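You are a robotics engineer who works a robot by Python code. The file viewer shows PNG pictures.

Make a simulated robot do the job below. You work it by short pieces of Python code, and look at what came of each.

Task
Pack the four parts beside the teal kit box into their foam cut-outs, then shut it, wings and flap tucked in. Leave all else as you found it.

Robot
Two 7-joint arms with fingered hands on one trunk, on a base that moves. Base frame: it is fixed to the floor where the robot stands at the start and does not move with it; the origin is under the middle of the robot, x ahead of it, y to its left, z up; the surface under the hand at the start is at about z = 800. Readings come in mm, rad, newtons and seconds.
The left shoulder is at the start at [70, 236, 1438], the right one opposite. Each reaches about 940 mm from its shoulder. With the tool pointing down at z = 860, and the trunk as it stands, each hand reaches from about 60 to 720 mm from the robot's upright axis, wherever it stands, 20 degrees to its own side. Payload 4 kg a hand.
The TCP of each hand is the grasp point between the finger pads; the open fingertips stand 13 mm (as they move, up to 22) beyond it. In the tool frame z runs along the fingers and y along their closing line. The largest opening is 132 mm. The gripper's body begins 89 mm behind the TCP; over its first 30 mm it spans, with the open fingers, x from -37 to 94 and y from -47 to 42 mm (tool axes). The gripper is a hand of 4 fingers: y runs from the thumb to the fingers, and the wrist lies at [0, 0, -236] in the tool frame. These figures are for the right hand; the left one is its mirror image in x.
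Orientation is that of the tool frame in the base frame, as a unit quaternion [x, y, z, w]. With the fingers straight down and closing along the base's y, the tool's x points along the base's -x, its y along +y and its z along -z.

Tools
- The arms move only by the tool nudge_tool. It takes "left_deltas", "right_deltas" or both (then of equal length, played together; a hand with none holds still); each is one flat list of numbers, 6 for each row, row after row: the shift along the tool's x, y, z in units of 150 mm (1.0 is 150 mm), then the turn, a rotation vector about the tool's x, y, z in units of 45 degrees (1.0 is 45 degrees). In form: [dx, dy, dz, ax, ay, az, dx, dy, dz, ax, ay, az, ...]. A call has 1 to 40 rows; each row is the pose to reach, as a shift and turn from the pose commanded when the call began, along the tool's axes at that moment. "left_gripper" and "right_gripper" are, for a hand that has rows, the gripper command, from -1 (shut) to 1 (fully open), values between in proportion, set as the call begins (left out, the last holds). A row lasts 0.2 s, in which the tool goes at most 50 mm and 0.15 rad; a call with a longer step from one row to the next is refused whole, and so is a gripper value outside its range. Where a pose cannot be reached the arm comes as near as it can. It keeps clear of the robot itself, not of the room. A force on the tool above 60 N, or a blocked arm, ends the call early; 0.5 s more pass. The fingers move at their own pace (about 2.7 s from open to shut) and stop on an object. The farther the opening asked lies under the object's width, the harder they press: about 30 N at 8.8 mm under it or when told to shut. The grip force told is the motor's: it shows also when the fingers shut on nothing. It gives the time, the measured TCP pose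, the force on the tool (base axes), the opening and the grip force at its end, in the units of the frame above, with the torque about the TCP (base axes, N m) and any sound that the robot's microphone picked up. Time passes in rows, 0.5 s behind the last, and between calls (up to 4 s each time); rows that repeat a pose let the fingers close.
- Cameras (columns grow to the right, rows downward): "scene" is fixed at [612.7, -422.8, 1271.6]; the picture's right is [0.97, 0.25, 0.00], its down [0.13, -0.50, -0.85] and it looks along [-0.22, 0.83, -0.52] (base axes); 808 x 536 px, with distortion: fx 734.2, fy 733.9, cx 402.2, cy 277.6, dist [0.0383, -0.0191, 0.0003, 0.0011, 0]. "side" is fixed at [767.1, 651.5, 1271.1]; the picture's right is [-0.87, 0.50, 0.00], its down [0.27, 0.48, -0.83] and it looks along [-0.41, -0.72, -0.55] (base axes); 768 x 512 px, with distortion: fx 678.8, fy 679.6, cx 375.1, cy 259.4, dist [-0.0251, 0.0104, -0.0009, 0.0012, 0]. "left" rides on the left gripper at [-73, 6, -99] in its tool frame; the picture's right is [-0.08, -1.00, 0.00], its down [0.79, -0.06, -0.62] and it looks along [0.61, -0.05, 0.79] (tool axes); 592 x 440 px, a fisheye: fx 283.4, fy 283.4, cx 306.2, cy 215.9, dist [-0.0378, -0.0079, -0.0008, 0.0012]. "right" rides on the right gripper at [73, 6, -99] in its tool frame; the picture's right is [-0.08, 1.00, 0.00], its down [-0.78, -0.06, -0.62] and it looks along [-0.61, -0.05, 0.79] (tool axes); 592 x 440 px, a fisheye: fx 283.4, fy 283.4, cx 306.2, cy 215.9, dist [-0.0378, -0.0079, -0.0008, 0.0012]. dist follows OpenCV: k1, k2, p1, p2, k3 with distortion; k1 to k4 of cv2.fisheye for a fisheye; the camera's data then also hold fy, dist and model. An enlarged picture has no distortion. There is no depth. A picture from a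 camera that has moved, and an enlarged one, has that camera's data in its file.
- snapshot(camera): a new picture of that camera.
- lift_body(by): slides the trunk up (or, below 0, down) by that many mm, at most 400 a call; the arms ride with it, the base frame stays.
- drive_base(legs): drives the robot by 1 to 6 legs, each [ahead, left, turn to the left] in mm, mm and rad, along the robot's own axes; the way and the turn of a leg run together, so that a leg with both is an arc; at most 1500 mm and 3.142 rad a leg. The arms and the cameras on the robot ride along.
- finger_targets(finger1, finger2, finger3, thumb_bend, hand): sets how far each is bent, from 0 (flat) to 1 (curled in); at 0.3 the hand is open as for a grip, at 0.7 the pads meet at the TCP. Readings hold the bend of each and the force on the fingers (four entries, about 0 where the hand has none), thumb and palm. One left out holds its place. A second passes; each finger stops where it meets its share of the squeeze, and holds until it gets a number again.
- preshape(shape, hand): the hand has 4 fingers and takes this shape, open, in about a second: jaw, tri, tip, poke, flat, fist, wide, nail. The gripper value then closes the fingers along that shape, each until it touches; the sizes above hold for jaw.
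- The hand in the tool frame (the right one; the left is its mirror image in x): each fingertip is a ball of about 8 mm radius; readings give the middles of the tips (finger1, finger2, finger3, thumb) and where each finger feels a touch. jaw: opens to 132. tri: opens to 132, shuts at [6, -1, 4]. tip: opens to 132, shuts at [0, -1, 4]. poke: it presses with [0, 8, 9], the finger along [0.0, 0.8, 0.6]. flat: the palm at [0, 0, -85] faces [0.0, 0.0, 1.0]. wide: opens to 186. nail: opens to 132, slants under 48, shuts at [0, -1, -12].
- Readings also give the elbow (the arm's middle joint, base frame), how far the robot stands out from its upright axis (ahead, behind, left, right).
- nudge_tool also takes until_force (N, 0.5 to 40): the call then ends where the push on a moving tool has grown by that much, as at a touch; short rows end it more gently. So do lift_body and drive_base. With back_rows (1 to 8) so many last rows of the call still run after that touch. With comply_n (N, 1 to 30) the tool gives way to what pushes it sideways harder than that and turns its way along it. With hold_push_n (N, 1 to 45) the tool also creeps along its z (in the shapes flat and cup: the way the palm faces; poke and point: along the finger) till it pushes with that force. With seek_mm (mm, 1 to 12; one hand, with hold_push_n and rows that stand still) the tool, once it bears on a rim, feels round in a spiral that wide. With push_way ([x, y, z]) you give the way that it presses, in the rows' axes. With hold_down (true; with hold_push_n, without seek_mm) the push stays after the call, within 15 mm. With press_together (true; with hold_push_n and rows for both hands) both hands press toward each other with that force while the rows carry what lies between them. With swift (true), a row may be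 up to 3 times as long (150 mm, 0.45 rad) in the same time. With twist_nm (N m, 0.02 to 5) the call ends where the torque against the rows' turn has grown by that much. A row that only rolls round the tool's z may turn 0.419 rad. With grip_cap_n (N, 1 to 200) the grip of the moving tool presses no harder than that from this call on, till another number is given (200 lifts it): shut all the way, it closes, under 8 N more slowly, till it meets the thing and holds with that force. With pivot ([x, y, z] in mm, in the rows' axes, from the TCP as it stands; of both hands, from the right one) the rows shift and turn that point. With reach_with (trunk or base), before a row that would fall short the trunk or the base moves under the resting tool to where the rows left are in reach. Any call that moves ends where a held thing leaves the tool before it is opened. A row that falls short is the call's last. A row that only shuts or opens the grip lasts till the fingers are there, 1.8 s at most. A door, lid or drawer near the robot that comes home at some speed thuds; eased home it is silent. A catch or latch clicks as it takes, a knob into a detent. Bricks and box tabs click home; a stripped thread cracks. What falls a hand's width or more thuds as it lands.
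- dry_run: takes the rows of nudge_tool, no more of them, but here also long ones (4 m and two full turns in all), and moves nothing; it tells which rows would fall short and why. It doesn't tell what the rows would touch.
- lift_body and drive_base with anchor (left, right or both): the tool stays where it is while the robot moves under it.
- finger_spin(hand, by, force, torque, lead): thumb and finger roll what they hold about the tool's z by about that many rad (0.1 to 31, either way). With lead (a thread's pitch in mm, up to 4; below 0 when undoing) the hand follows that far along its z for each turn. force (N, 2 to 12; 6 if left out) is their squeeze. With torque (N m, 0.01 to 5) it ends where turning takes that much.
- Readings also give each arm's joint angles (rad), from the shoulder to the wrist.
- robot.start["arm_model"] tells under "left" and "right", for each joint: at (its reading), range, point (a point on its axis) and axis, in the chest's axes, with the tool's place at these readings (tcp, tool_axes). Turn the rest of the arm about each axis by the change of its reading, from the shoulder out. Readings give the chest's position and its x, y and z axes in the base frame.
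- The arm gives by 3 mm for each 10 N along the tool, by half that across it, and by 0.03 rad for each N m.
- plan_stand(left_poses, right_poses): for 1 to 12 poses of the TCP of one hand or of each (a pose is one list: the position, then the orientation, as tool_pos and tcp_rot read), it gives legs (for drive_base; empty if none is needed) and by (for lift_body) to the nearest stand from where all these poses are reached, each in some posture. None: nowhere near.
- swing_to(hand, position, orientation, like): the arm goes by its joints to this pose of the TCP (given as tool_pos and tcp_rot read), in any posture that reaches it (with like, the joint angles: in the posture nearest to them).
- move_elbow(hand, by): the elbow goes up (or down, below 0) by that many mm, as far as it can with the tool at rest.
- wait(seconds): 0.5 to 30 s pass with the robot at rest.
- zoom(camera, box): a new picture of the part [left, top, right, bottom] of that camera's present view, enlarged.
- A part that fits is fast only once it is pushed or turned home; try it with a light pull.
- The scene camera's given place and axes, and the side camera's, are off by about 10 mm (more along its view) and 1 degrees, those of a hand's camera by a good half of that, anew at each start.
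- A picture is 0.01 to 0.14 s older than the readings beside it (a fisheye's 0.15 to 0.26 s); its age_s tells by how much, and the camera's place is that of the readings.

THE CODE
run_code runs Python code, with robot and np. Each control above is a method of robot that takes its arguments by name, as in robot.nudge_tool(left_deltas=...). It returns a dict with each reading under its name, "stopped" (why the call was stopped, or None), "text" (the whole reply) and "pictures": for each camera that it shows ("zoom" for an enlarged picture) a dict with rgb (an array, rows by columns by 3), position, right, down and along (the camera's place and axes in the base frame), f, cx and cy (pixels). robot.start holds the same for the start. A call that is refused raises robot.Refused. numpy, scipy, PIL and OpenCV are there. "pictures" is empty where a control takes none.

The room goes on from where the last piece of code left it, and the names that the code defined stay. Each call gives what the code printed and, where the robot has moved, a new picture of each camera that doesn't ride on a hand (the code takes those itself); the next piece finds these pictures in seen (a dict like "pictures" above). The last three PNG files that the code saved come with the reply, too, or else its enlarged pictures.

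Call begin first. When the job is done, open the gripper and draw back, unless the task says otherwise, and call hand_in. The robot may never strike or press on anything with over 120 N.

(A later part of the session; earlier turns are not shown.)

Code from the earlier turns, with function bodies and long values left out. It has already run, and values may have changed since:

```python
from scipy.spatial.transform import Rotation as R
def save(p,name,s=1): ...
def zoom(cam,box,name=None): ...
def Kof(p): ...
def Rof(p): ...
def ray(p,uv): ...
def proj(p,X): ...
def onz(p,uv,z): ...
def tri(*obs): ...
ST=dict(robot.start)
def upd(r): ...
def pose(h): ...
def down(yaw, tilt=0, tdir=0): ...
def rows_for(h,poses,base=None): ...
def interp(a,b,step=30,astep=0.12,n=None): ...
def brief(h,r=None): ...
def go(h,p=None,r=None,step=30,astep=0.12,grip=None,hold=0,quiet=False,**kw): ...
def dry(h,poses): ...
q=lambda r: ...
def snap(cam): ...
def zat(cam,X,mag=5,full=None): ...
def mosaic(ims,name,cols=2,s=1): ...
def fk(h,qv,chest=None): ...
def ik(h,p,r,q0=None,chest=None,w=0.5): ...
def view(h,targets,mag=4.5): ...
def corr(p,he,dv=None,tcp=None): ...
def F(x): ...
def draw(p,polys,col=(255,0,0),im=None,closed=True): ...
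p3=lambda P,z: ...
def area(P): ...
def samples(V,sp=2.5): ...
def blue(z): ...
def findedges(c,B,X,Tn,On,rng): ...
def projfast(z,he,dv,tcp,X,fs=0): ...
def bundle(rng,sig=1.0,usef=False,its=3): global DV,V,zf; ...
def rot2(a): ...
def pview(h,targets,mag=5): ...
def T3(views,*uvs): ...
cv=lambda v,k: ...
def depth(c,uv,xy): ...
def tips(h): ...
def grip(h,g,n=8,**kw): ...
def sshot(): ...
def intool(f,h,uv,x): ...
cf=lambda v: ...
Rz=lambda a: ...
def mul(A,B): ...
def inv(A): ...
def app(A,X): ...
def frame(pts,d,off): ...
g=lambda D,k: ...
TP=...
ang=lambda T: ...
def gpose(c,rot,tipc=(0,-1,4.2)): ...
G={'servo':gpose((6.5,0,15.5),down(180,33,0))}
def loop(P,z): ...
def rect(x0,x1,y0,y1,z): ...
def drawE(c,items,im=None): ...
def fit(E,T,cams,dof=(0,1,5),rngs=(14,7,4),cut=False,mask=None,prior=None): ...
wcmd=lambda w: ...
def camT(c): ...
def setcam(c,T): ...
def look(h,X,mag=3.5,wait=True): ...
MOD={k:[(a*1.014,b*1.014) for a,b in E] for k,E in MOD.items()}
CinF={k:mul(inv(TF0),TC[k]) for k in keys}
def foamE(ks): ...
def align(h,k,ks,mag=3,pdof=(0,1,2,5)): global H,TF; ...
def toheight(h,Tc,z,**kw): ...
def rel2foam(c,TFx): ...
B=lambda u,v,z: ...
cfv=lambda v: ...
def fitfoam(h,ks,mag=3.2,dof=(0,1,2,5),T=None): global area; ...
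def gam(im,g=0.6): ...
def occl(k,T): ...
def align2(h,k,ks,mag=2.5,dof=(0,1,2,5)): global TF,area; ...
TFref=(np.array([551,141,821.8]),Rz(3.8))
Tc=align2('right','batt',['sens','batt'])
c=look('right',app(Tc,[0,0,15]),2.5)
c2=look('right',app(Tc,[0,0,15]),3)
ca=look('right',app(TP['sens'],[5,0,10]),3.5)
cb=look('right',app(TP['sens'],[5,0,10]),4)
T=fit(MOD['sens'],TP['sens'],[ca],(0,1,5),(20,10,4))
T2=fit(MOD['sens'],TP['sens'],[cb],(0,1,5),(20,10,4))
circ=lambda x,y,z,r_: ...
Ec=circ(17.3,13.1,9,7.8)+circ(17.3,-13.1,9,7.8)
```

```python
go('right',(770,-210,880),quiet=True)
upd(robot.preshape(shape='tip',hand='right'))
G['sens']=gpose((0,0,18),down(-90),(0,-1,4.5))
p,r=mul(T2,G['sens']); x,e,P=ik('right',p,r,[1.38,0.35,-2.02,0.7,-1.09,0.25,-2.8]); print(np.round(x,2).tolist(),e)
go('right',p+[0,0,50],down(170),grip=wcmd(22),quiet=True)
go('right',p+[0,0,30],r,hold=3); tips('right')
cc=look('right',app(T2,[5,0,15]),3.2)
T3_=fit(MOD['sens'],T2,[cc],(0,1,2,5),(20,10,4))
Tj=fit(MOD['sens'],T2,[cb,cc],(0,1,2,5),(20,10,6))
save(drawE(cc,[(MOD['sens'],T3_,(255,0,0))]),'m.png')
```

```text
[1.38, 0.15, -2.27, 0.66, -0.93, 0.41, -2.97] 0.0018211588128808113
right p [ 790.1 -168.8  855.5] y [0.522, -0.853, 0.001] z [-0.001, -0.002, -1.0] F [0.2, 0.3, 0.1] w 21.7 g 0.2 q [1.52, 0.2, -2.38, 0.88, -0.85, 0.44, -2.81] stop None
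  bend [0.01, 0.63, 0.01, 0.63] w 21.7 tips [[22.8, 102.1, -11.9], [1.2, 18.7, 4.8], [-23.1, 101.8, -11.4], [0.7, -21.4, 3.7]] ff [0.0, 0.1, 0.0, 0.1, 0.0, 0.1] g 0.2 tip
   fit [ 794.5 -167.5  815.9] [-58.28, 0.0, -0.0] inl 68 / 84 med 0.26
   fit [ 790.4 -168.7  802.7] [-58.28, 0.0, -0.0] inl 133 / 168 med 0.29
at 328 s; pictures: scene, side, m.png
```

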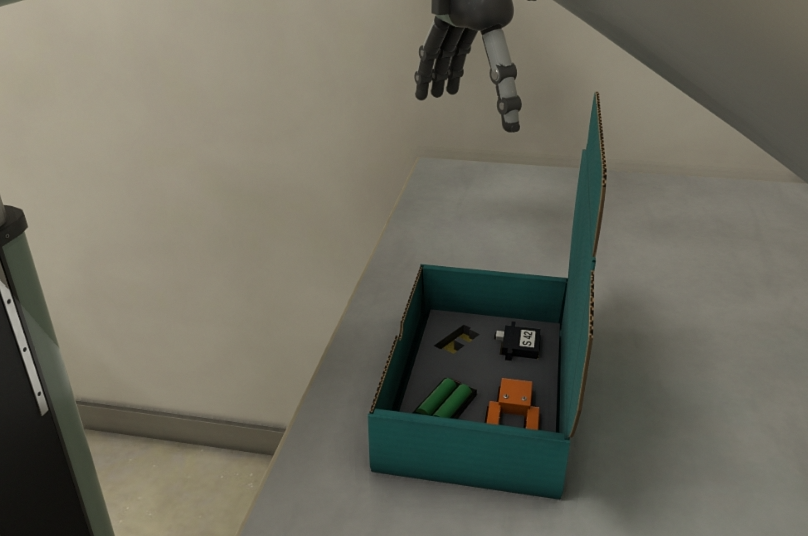

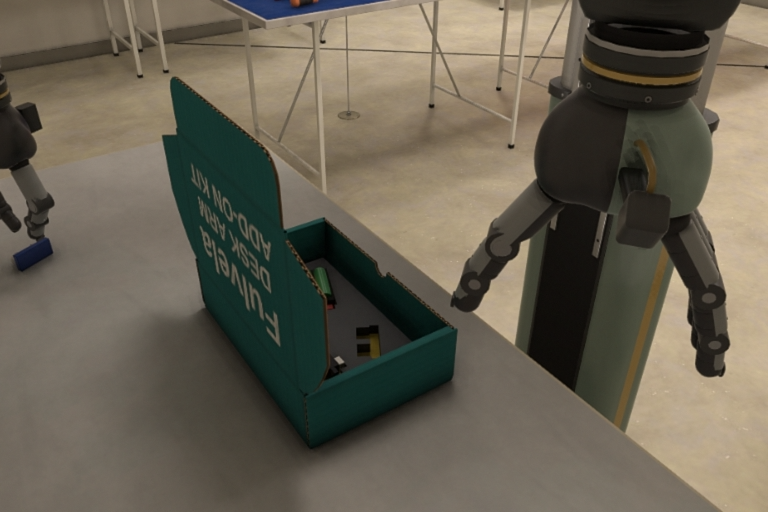

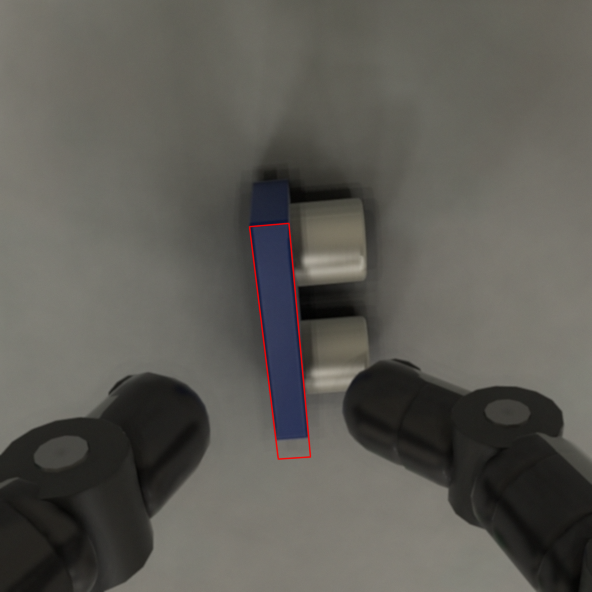

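```python
A3=lambda *a:np.array(a,float)
MOD['sens']=rect(-3.2,3.2,-23.9,23.9,21.3)+[(A3(-3.2,23.9,0),A3(3.2,23.9,0)),(A3(-3.2,23.9,0),A3(-3.2,23.9,21.3))]
T=fit(MOD['sens'],(np.r_[Tj[0][:2],801.8],Tj[1]),[cc],(0,1,5),(10,6,4))
p,r=mul(T,G['sens']); go('right',p+[0,0,8],r,step=6,until_force=3)
c=look('right',app(T,[5,0,15]),3); T=fit(MOD['sens'],T,[c],(0,1,5),(12,6,4)); print(mul(inv(c['tcp']),T)[0],inv(G['sens'])[0])
p,r=mul(T,G['sens']); go('right',p,r,step=2,until_force=2.5)
c1=look('right',app(T,[5,0,15]),3); T=fit(MOD['sens'],T,[c1],(0,1,5),(12,6,4)); print(mul(inv(c1['tcp']),T)[0],inv(G['sens'])[0]); fit(MOD['sens'],T,[c1],(0,1,2,5),(4,))
mosaic([drawE(c1,[(MOD['sens'],T,(255,0,0))]),zoom('side',[0,200,100,290])],'m.png')
```

```text
fit [ 789.2 -169.3  801.8] [-58.11, 0.0, -0.0] inl 82 / 104 med 0.46
right p [ 791.  -169.1  832.3] y [0.525, -0.851, -0.008] z [-0.004, 0.007, -1.0] F [-0.4, 0.2, 0.6] w 21.7 g 0.0 q [1.46, 0.17, -2.41, 0.79, -0.82, 0.48, -2.83] stop None
   fit [ 789.7 -168.1  801.8] [-58.31, 0.0, -0.0] inl 65 / 104 med 0.74
[-0.4 -1.2 30.4] [-0.  -1.  22.5]
right p [ 791.  -169.7  823.4] y [0.529, -0.849, 0.001] z [0.002, 0.001, -1.0] F [-1.3, 0.0, -0.7] w 21.7 g 0.2 q [1.45, 0.16, -2.41, 0.78, -0.81, 0.46, -2.83] stop None
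   fit [ 790.9 -168.4  801.8] [-58.16, 0.0, -0.0] inl 62 / 104 med 0.71
[ 0.5 -1.  21.4] [-0.  -1.  22.5]
   fit [ 794.8 -167.1  810.4] [-58.23, 0.0, -0.0] inl 97 / 104 med 0.22
at 332 s; pictures: scene, side, m.png
```

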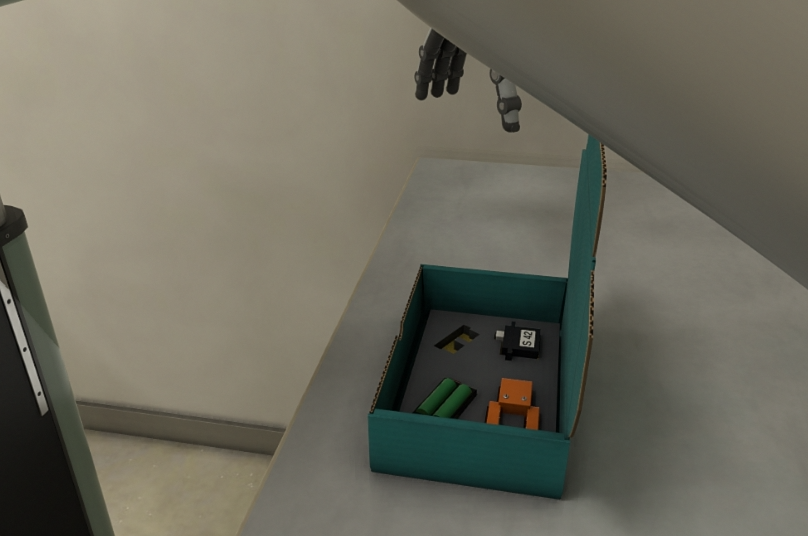

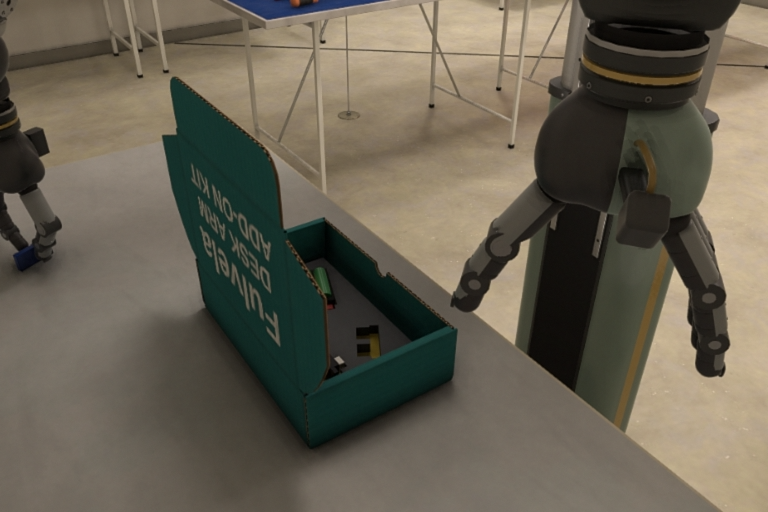

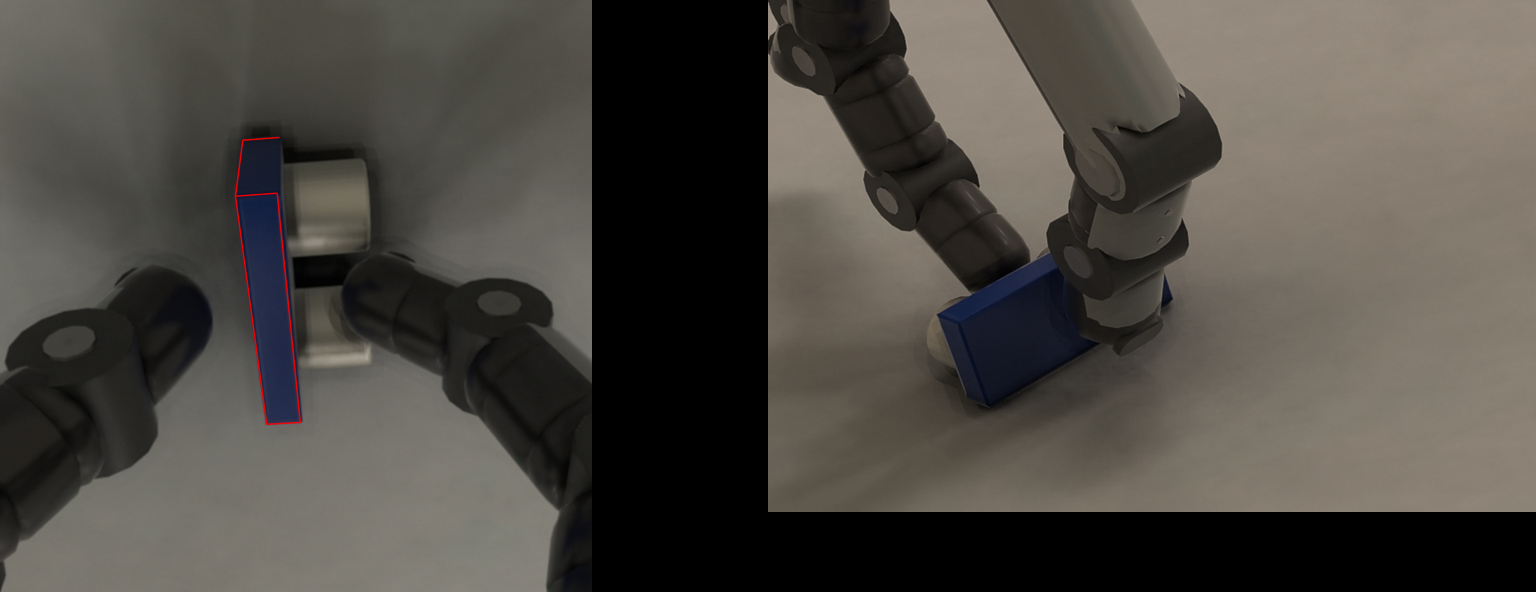

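```python
MOD['sens']=rect(-3.5,3.5,-23.9,23.9,21.3)+[(A3(-3.5,23.9,0),A3(3.5,23.9,0)),(A3(-3.5,23.9,0),A3(-3.5,23.9,21.3))]
T=fit(MOD['sens'],T,[c1],(0,1,5),(6,4)); fit(MOD['sens'],T,[c1],(0,1,2,5),(4,)); z0=T[0][2]-c1['tcp'][0][2]
grip('right',-1,8,grip_cap_n=11); tips('right'); brief('right')
c2=look('right',app(T,[5,0,15]),3); T=fit(MOD['sens'],(np.r_[T[0][:2],c2['tcp'][0][2]+z0],T[1]),[c2],(0,1,5),(14,6,4)); H=mul(inv(c2['tcp']),T); print(H[0])
go('right',pose('right')[0]+[0,0,30],step=8)
upd(robot.finger_targets(finger1=.53,finger3=.53,hand='right')); upd(robot.wait(seconds=1.5)); tips('right')
c3=look('right',app(T,[5,0,45]),3); T6=fit(MOD['sens'],mul(c3['tcp'],H),[c3],range(6),(8,4))
mosaic([drawE(c2,[(MOD['sens'],T,(255,0,0))]),drawE(c3,[(MOD['sens'],mul(c3['tcp'],H),(255,0,0))])],'m.png'); zoom('side',[0,170,120,290],'a.png')
```

```text
fit [ 791.  -168.6  801.8] [-58.26, 0.0, -0.0] inl 94 / 104 med 0.24
   fit [ 791.  -168.6  801.8] [-58.3, 0.0, -0.0] inl 94 / 104 med 0.26
  bend [0.21, 0.7, 0.21, 0.68] w 2.1 tips [[22.3, 83.0, 1.9], [-0.1, 7.0, 5.1], [-22.9, 82.7, 1.9], [-0.6, -12.8, 2.2]] ff [0.0, 10.7, 0.0, 0.0, 10.7, 0.0] g 11.2 tip
right p [ 790.8 -169.5  823.2] y [0.529, -0.849, 0.001] z [0.002, 0.001, -1.0] F [0.3, -0.1, 0.1] w 2.1 g 11.2 q [1.45, 0.16, -2.41, 0.78, -0.81, 0.46, -2.83] stop None
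   fit [ 790.7 -168.   801.8] [-58.2, 0.0, -0.0] inl 68 / 104 med 0.37
[ 0.6 -1.3 21.4]
right p [ 789.  -169.9  854.9] y [0.529, -0.849, 0.003] z [0.004, -0.001, -1.0] F [-0.6, 0.3, 0.6] w 2.1 g 11.6 q [1.53, 0.2, -2.39, 0.9, -0.84, 0.44, -2.81] stop None
  bend [0.35, 0.7, 0.35, 0.68] w 65.3 tips [[23.0, 65.0, 9.1], [-0.1, 7.0, 5.1], [-23.2, 65.1, 9.4], [-0.6, -12.8, 2.2]] ff [0.0, 10.7, 0.1, 0.0, 10.8, 0.0] g 11.3 fingers
   fit [ 789.4 -167.9  832.4] [-58.31, 2.28, 2.63] inl 84 / 104 med 0.24
at 340 s; pictures: scene, side, m.png, a.png
```

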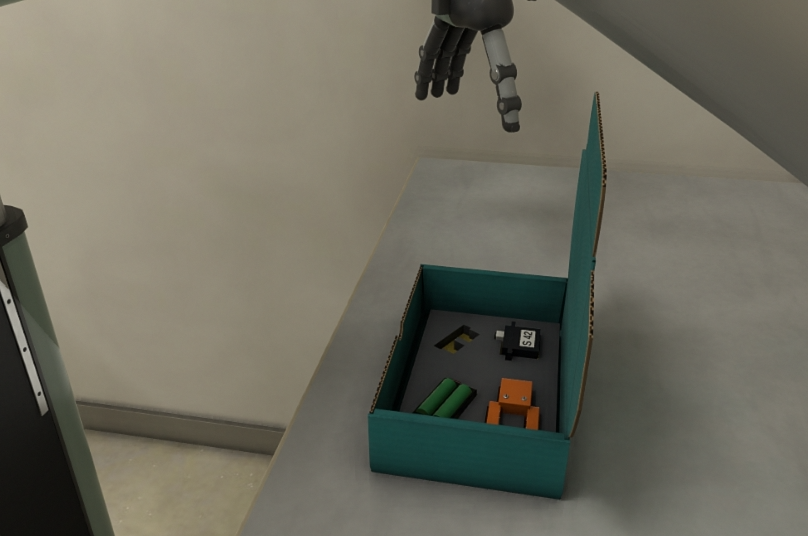

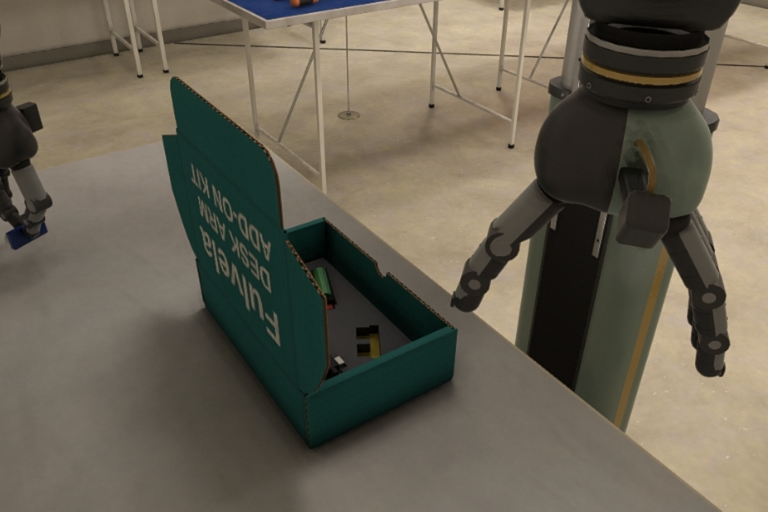

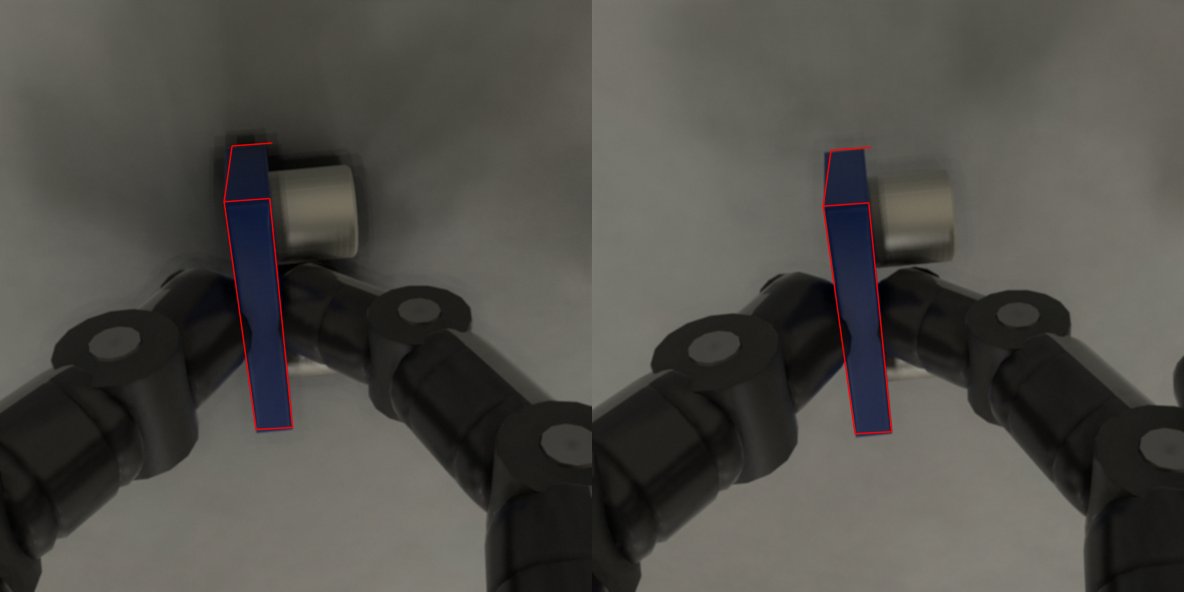

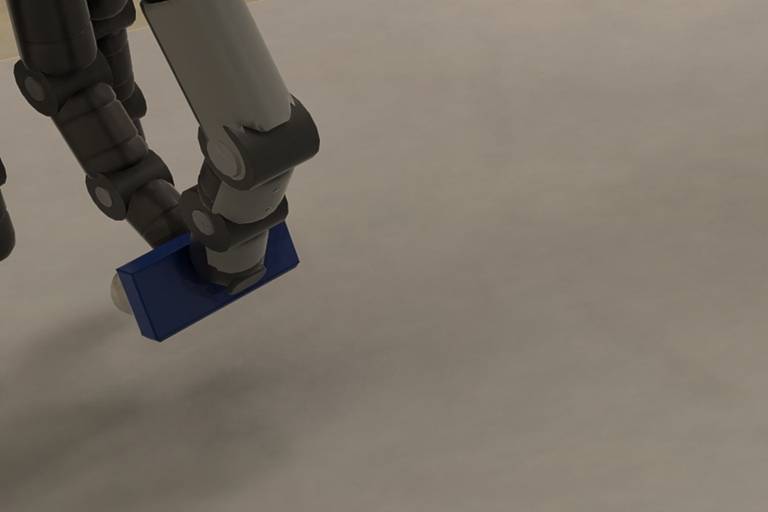

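```python
upd(robot.finger_targets(finger1=.55,finger3=.55,hand='right')); upd(robot.wait(seconds=4)); tips('right')
c3=look('right',app(T,[5,0,45]),3); T6=fit(MOD['sens'],mul(c3['tcp'],H),[c3],(0,1,3,4,5),(8,4))
H6=mul(inv(c3['tcp']),T6); H=(H6[0],H[1]); print(H6[0])
save(drawE(c3,[(MOD['sens'],T6,(255,0,0))]),'a.png')
TF=TFref; Tc=mul(TF,CinF['sens']); p,r=mul(Tc,inv(H)); print(p)
go('right',(740,-180,930),quiet=True)
go('right',(540,-150,940),down(225),step=25,quiet=True)
go('right',(490,-60,940),r,step=25,quiet=True)
go('left',(470,480,1020),quiet=True)
go('right',(500,p[1],935),r,step=25,quiet=True)
go('right',p+[0,0,65],r,step=15); tips('right')
Hl=H; H=H6; Tc=align2('right','sens',['sens']); H=Hl
```

```text
bend [0.41, 0.7, 0.41, 0.68] w 55.9 tips [[23.4, 54.7, 10.0], [-0.1, 7.0, 5.1], [-23.7, 54.7, 9.9], [-0.6, -12.8, 2.2]] ff [0.0, 10.7, 0.0, 0.0, 10.7, 0.0] g 10.0 fingers
   fit [ 789.2 -168.   832.1] [-58.29, 2.39, 2.63] inl 84 / 104 med 0.24
[ 0.1 -2.5 21.4]
[511.  195.3 831.9]
right p [511.1 195.3 896.2] y [0.894, -0.449, -0.002] z [-0.0, 0.004, -1.0] F [1.6, 0.7, -0.9] w 55.9 g 10.8 q [1.53, -0.31, -2.04, 1.44, -1.1, 0.02, -2.48] stop None
  bend [0.41, 0.7, 0.41, 0.68] w 55.9 tips [[23.4, 54.7, 10.0], [-0.1, 7.0, 5.1], [-23.7, 54.7, 9.9], [-0.6, -12.8, 2.2]] ff [0.1, 10.6, 0.1, 0.0, 10.5, 0.1] g 10.8 fingers
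   fit [552.1 138.  821.6] [3.68, 0.0, -0.0] inl 58 / 128 med 0.25
part in cut-out frame [-2.03, 2.0, 64.84] [-0.11, 3.33, -0.87]
at 357 s; pictures: scene, side, a.png, m.png
```

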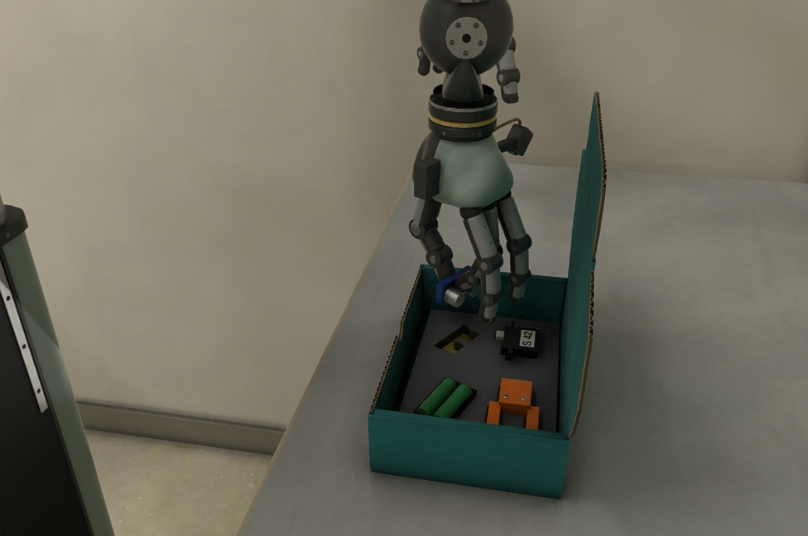

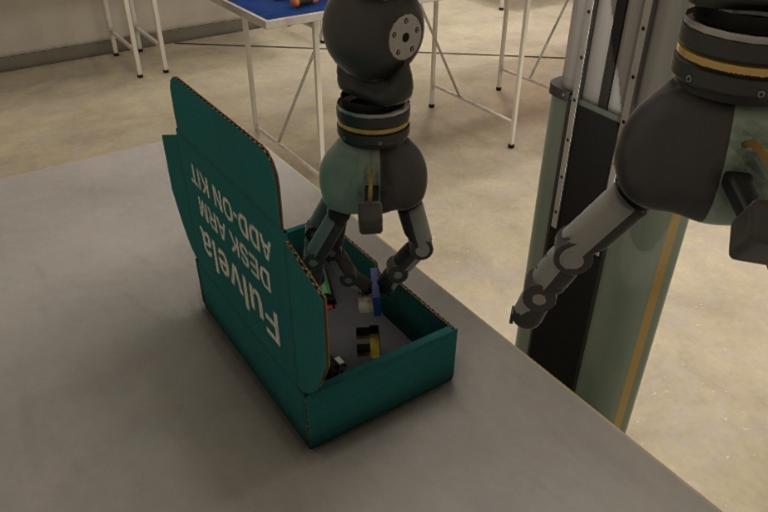

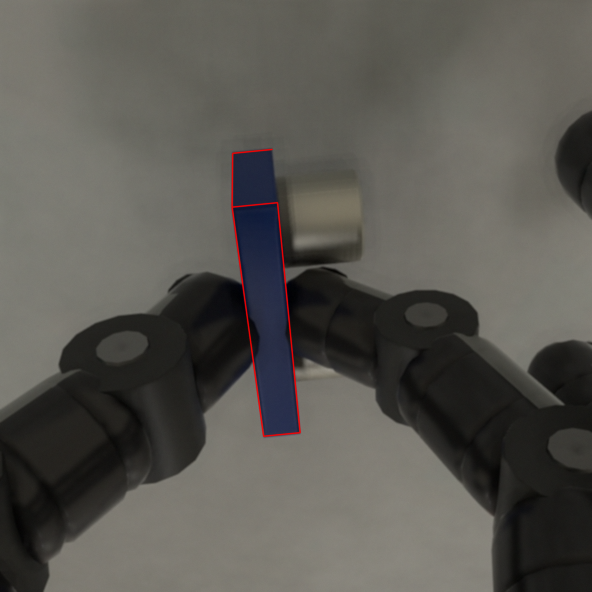

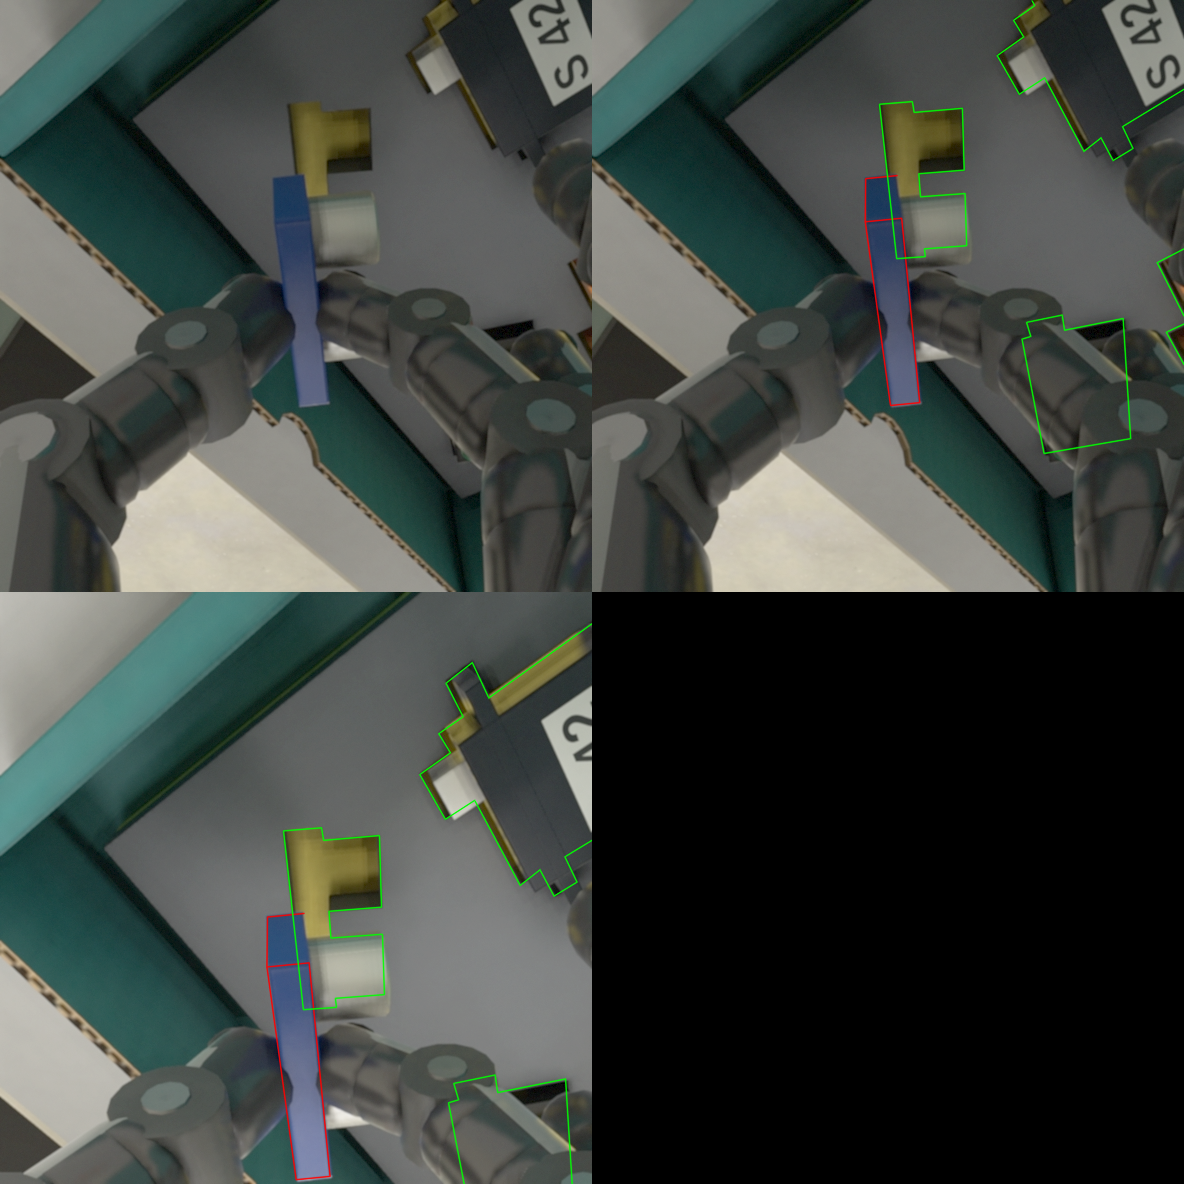

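```python
upd(robot.finger_targets(finger1=.08,finger3=.08,hand='right')); upd(robot.wait(seconds=2)); tips('right')
p,r=mul(mul(Tc,(A3(0,0,8),R.identity())),inv(H))
print('tips at insertion, foam frame',app(inv(TF),app((p,r),np.array(ST['right_fingertips']))))
assert ST['right_bend'][0]<.13 and ST['right_bend'][2]<.13
def al():
    global H
    Hl=H; H=H6; Tc=align2('right','sens',['sens']); H=Hl; return Tc
Tc=mul(TFref,CinF['sens'])
toheight('right',Tc,32,step=8,until_force=3); Tc=al()
```

```text
bend [0.28, 0.7, 0.28, 0.68] w 76.1 tips [[22.5, 75.8, 4.0], [-0.1, 7.0, 5.1], [-22.8, 75.8, 3.3], [-0.6, -12.8, 2.2]] ff [0.0, 10.5, 0.0, 0.0, 10.4, 0.0] g 10.5 fingers
tips at insertion, foam frame [[ 40.5  37.9  14.2]
 [-30.3  53.3  13. ]
 [ 17.6  -1.1  14.8]
 [-47.6  62.8  15.9]]
Traceback (most recent call last):
  File "code55", line 5, in <module>
    assert ST['right_bend'][0]<.13 and ST['right_bend'][2]<.13
           ^^^^^^^^^^^^^^^^^^^^^^^^^^^^^^^^^^^^^^^^^^^^^^^^^^^
AssertionError
at 360 s; pictures: scene, side
```

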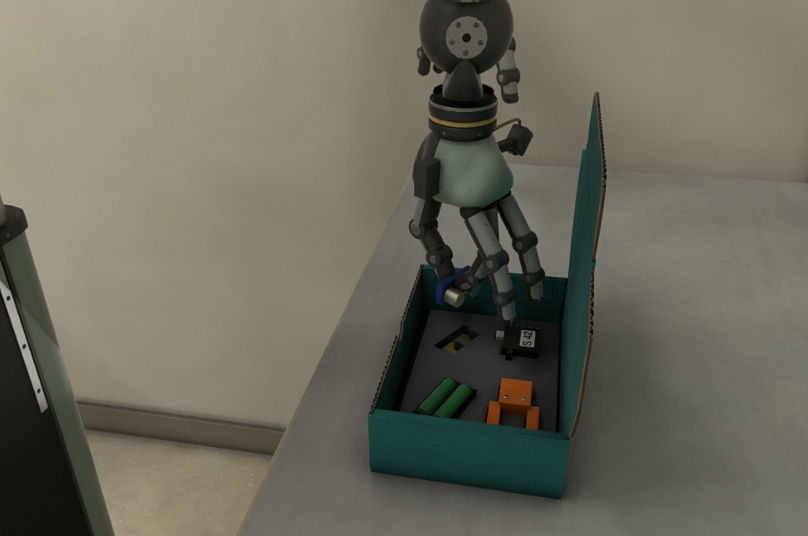

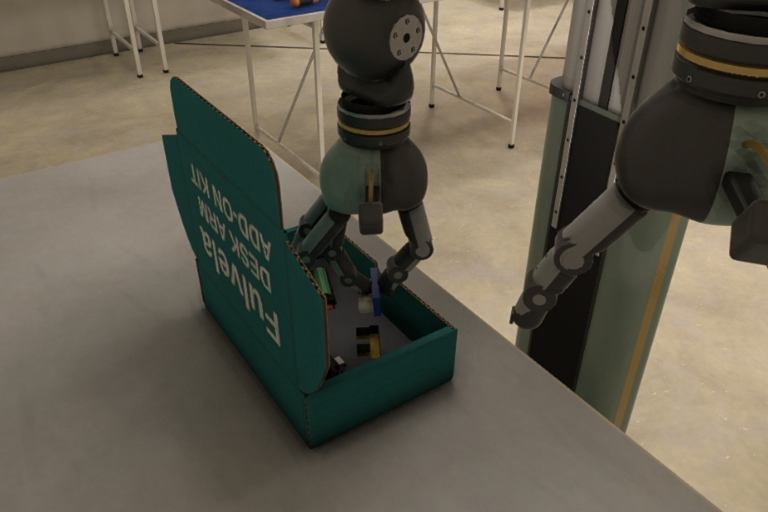

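```python
for i in range(4):
    r_=upd(robot.finger_targets(finger1=.0,finger3=.0,hand='right')); tips('right')
    if ST['right_bend'][0]<.1: break
print(r_['text'][:300])
upd(robot.wait(seconds=2)); tips('right')
print('tips at insertion, foam frame',app(inv(TF),app((p,r),np.array(ST['right_fingertips']))))
```

```text
bend [0.12, 0.7, 0.12, 0.68] w 92.6 tips [[22.9, 93.0, -5.9], [-0.1, 7.0, 5.1], [-23.6, 93.2, -6.6], [-0.6, -12.8, 2.2]] ff [0.1, 10.5, 0.1, 0.1, 10.5, 0.0] g 10.3 fingers
  bend [0.03, 0.7, 0.03, 0.68] w 100.4 tips [[23.2, 100.9, -11.5], [-0.1, 7.0, 5.1], [-22.5, 101.2, -11.3], [-0.6, -12.8, 2.2]] ff [0.0, 10.5, 0.0, 0.1, 10.5, 0.1] g 10.7 fingers
clock: 361.8
left_tool_pos: [472.5, 467.4, 1015.7]
left_tcp_rot: [-0.38, 0.925, -0.004, 0.0]
left_force: [0.1, -1.3, 0.2]
left_mean force: [0.04, -0.09, 0.17]
left_ft_torque: [-0.02, -0.01, 0.05]
left_width: 132.2
left_grip_force: 0.0
left_shape: jaw
left_bend: [0.3, 0.3, 0.3, 0.3]
left_finger force
  bend [0.01, 0.7, 0.01, 0.68] w 102.2 tips [[22.1, 102.6, -11.4], [-0.1, 7.0, 5.1], [-22.7, 102.4, -12.4], [-0.6, -12.8, 2.2]] ff [0.0, 10.5, 0.1, 0.0, 10.5, 0.0] g 10.7 fingers
tips at insertion, foam frame [[ 63.4  24.   29.6]
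 [-30.3  53.3  13. ]
 [ 40.5 -14.5  30.5]
 [-47.6  62.8  15.9]]
at 364 s; pictures: scene, side
```

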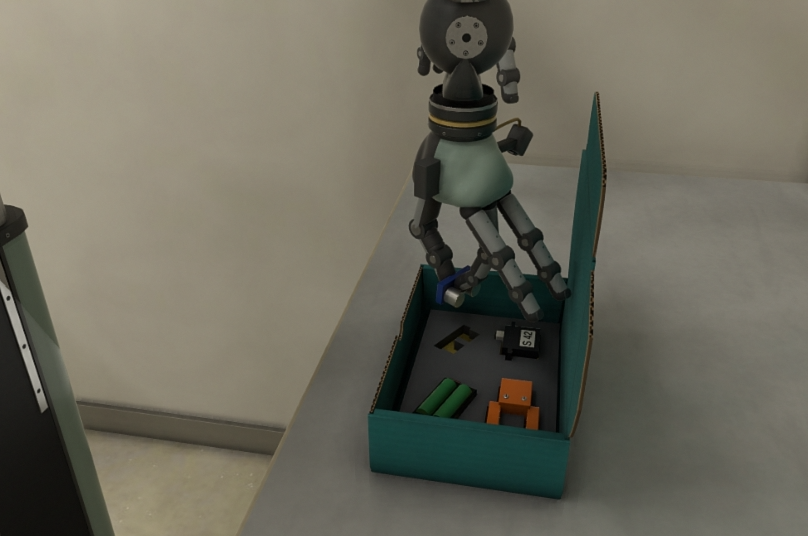

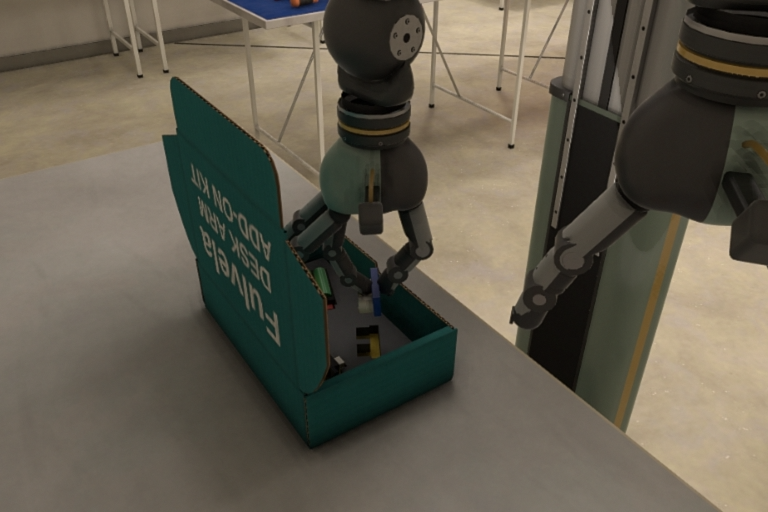

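```python
for i in range(3):
    upd(robot.finger_targets(finger1=.11,finger3=.06,hand='right')); tips('right')
    if ST['right_bend'][0]>.08: break
tt=app(inv(TF),app((p,r),np.array(ST['right_fingertips']))); print(tt); assert tt[0,0]<61 and tt[0,2]>21
def al():
    global H
    Hl=H; H=H6; Tc=align2('right','sens',['sens']); H=Hl; return Tc
Tc=mul(TFref,CinF['sens'])
toheight('right',Tc,34,step=8,until_force=3); Tc=al()
```

```text
bend [0.08, 0.7, 0.06, 0.68] w 94.6 tips [[23.4, 95.1, -6.0], [-0.1, 7.0, 5.1], [-23.4, 97.5, -9.0], [-0.6, -12.8, 2.2]] ff [0.0, 10.4, 0.0, 0.1, 10.5, 0.0] g 10.2 fingers
  bend [0.06, 0.7, 0.05, 0.68] w 97.3 tips [[23.1, 97.6, -7.9], [-0.1, 7.0, 5.1], [-22.3, 97.8, -8.4], [-0.6, -12.8, 2.2]] ff [0.0, 10.6, 0.1, 0.0, 10.5, 0.1] g 10.1 fingers
  bend [0.06, 0.7, 0.05, 0.68] w 97.6 tips [[23.1, 97.6, -7.9], [-0.1, 7.0, 5.1], [-22.3, 97.8, -8.4], [-0.6, -12.8, 2.2]] ff [0.0, 10.5, 0.0, 0.0, 10.5, 0.1] g 10.8 fingers
[[ 59.6  27.4  26.1]
 [-30.3  53.3  13. ]
 [ 36.8 -11.9  26.5]
 [-47.6  62.8  15.9]]
right p [509.4 198.8 866.3] y [0.892, -0.451, -0.002] z [-0.001, 0.002, -1.0] F [-0.3, -0.1, -0.8] w 97.6 g 10.8 q [1.47, -0.33, -2.08, 1.37, -1.08, -0.01, -2.52] stop None
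   fit [550.3 141.  822.9] [3.53, 0.0, -0.0] inl 29 / 128 med 0.26
part in cut-out frame [-2.75, 2.22, 33.04] [0.04, 3.62, -0.7]
at 369 s; pictures: scene, side, m.png
```

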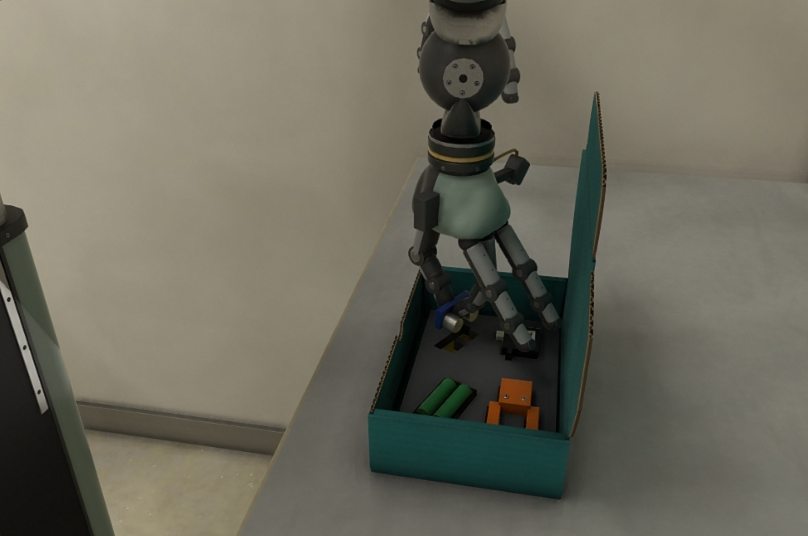

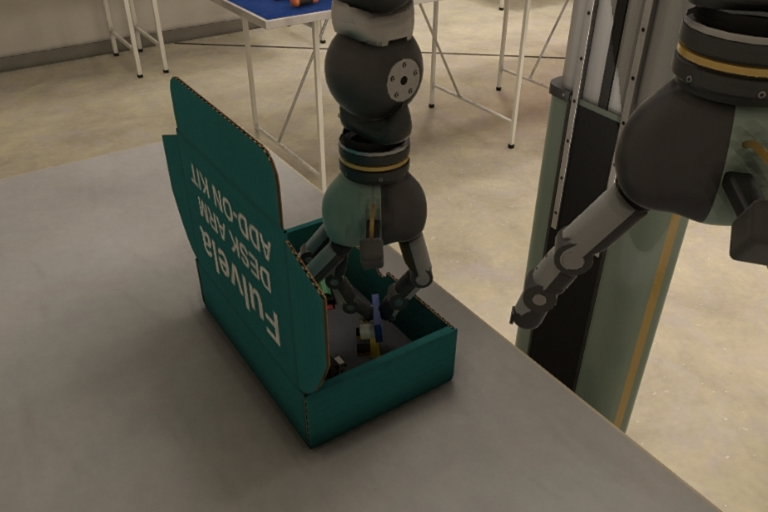

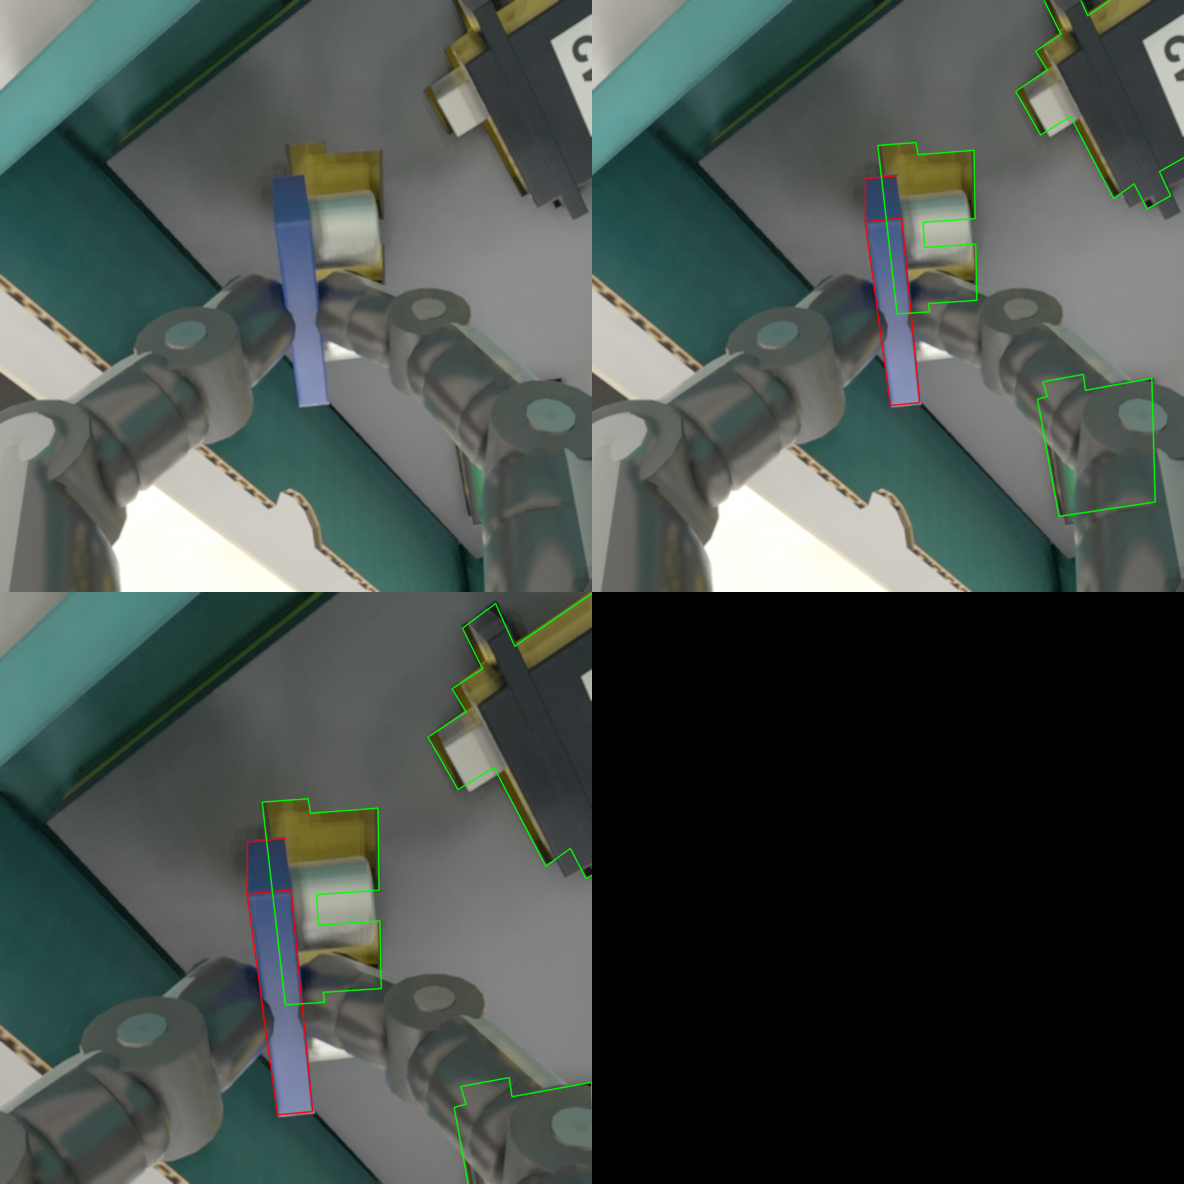

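```python
TFref=(A3(550.5,141,822.5),Rz(3.7))
def al():
    global H
    Hl=H; H=H6; Tc=align2('right','sens',['sens'],dof=(0,1)); H=Hl; return Tc
toheight('right',Tc,20,step=5,until_force=2.5); Tc=al()
toheight('right',Tc,14,step=2,until_force=2.5); Tc=al(); tips('right')
```

```text
right p [511.5 195.1 851.7] y [0.896, -0.445, 0.002] z [0.003, 0.002, -1.0] F [-0.3, 0.3, 0.1] w 97.6 g 10.3 q [1.4, -0.31, -2.06, 1.34, -1.11, -0.06, -2.58] stop None
   fit [551.  141.1 822.5] [3.7, 0.0, -0.0] inl 21 / 128 med 0.38
part in cut-out frame [0.57, -0.02, 19.3] [0.28, 3.4, -0.58]
right p [511.2 193.4 845.8] y [0.892, -0.451, 0.0] z [0.002, 0.004, -1.0] F [-0.1, 0.5, -1.2] w 97.6 g 10.3 q [1.39, -0.32, -2.07, 1.32, -1.1, -0.07, -2.57] stop None
   fit [549.5 140.7 822.5] [3.7, 0.0, -0.0] inl 26 / 128 med 0.61
part in cut-out frame [2.23, -0.88, 13.3] [-0.13, 3.5, -0.5]
  bend [0.06, 0.7, 0.04, 0.68] w 97.6 tips [[23.1, 97.6, -7.9], [-0.1, 7.0, 5.1], [-23.1, 99.2, -9.4], [-0.6, -12.8, 2.2]] ff [0.1, 10.5, 0.1, 0.1, 10.5, 0.0] g 10.6 fingers
at 372 s; pictures: scene, side, m.png
```

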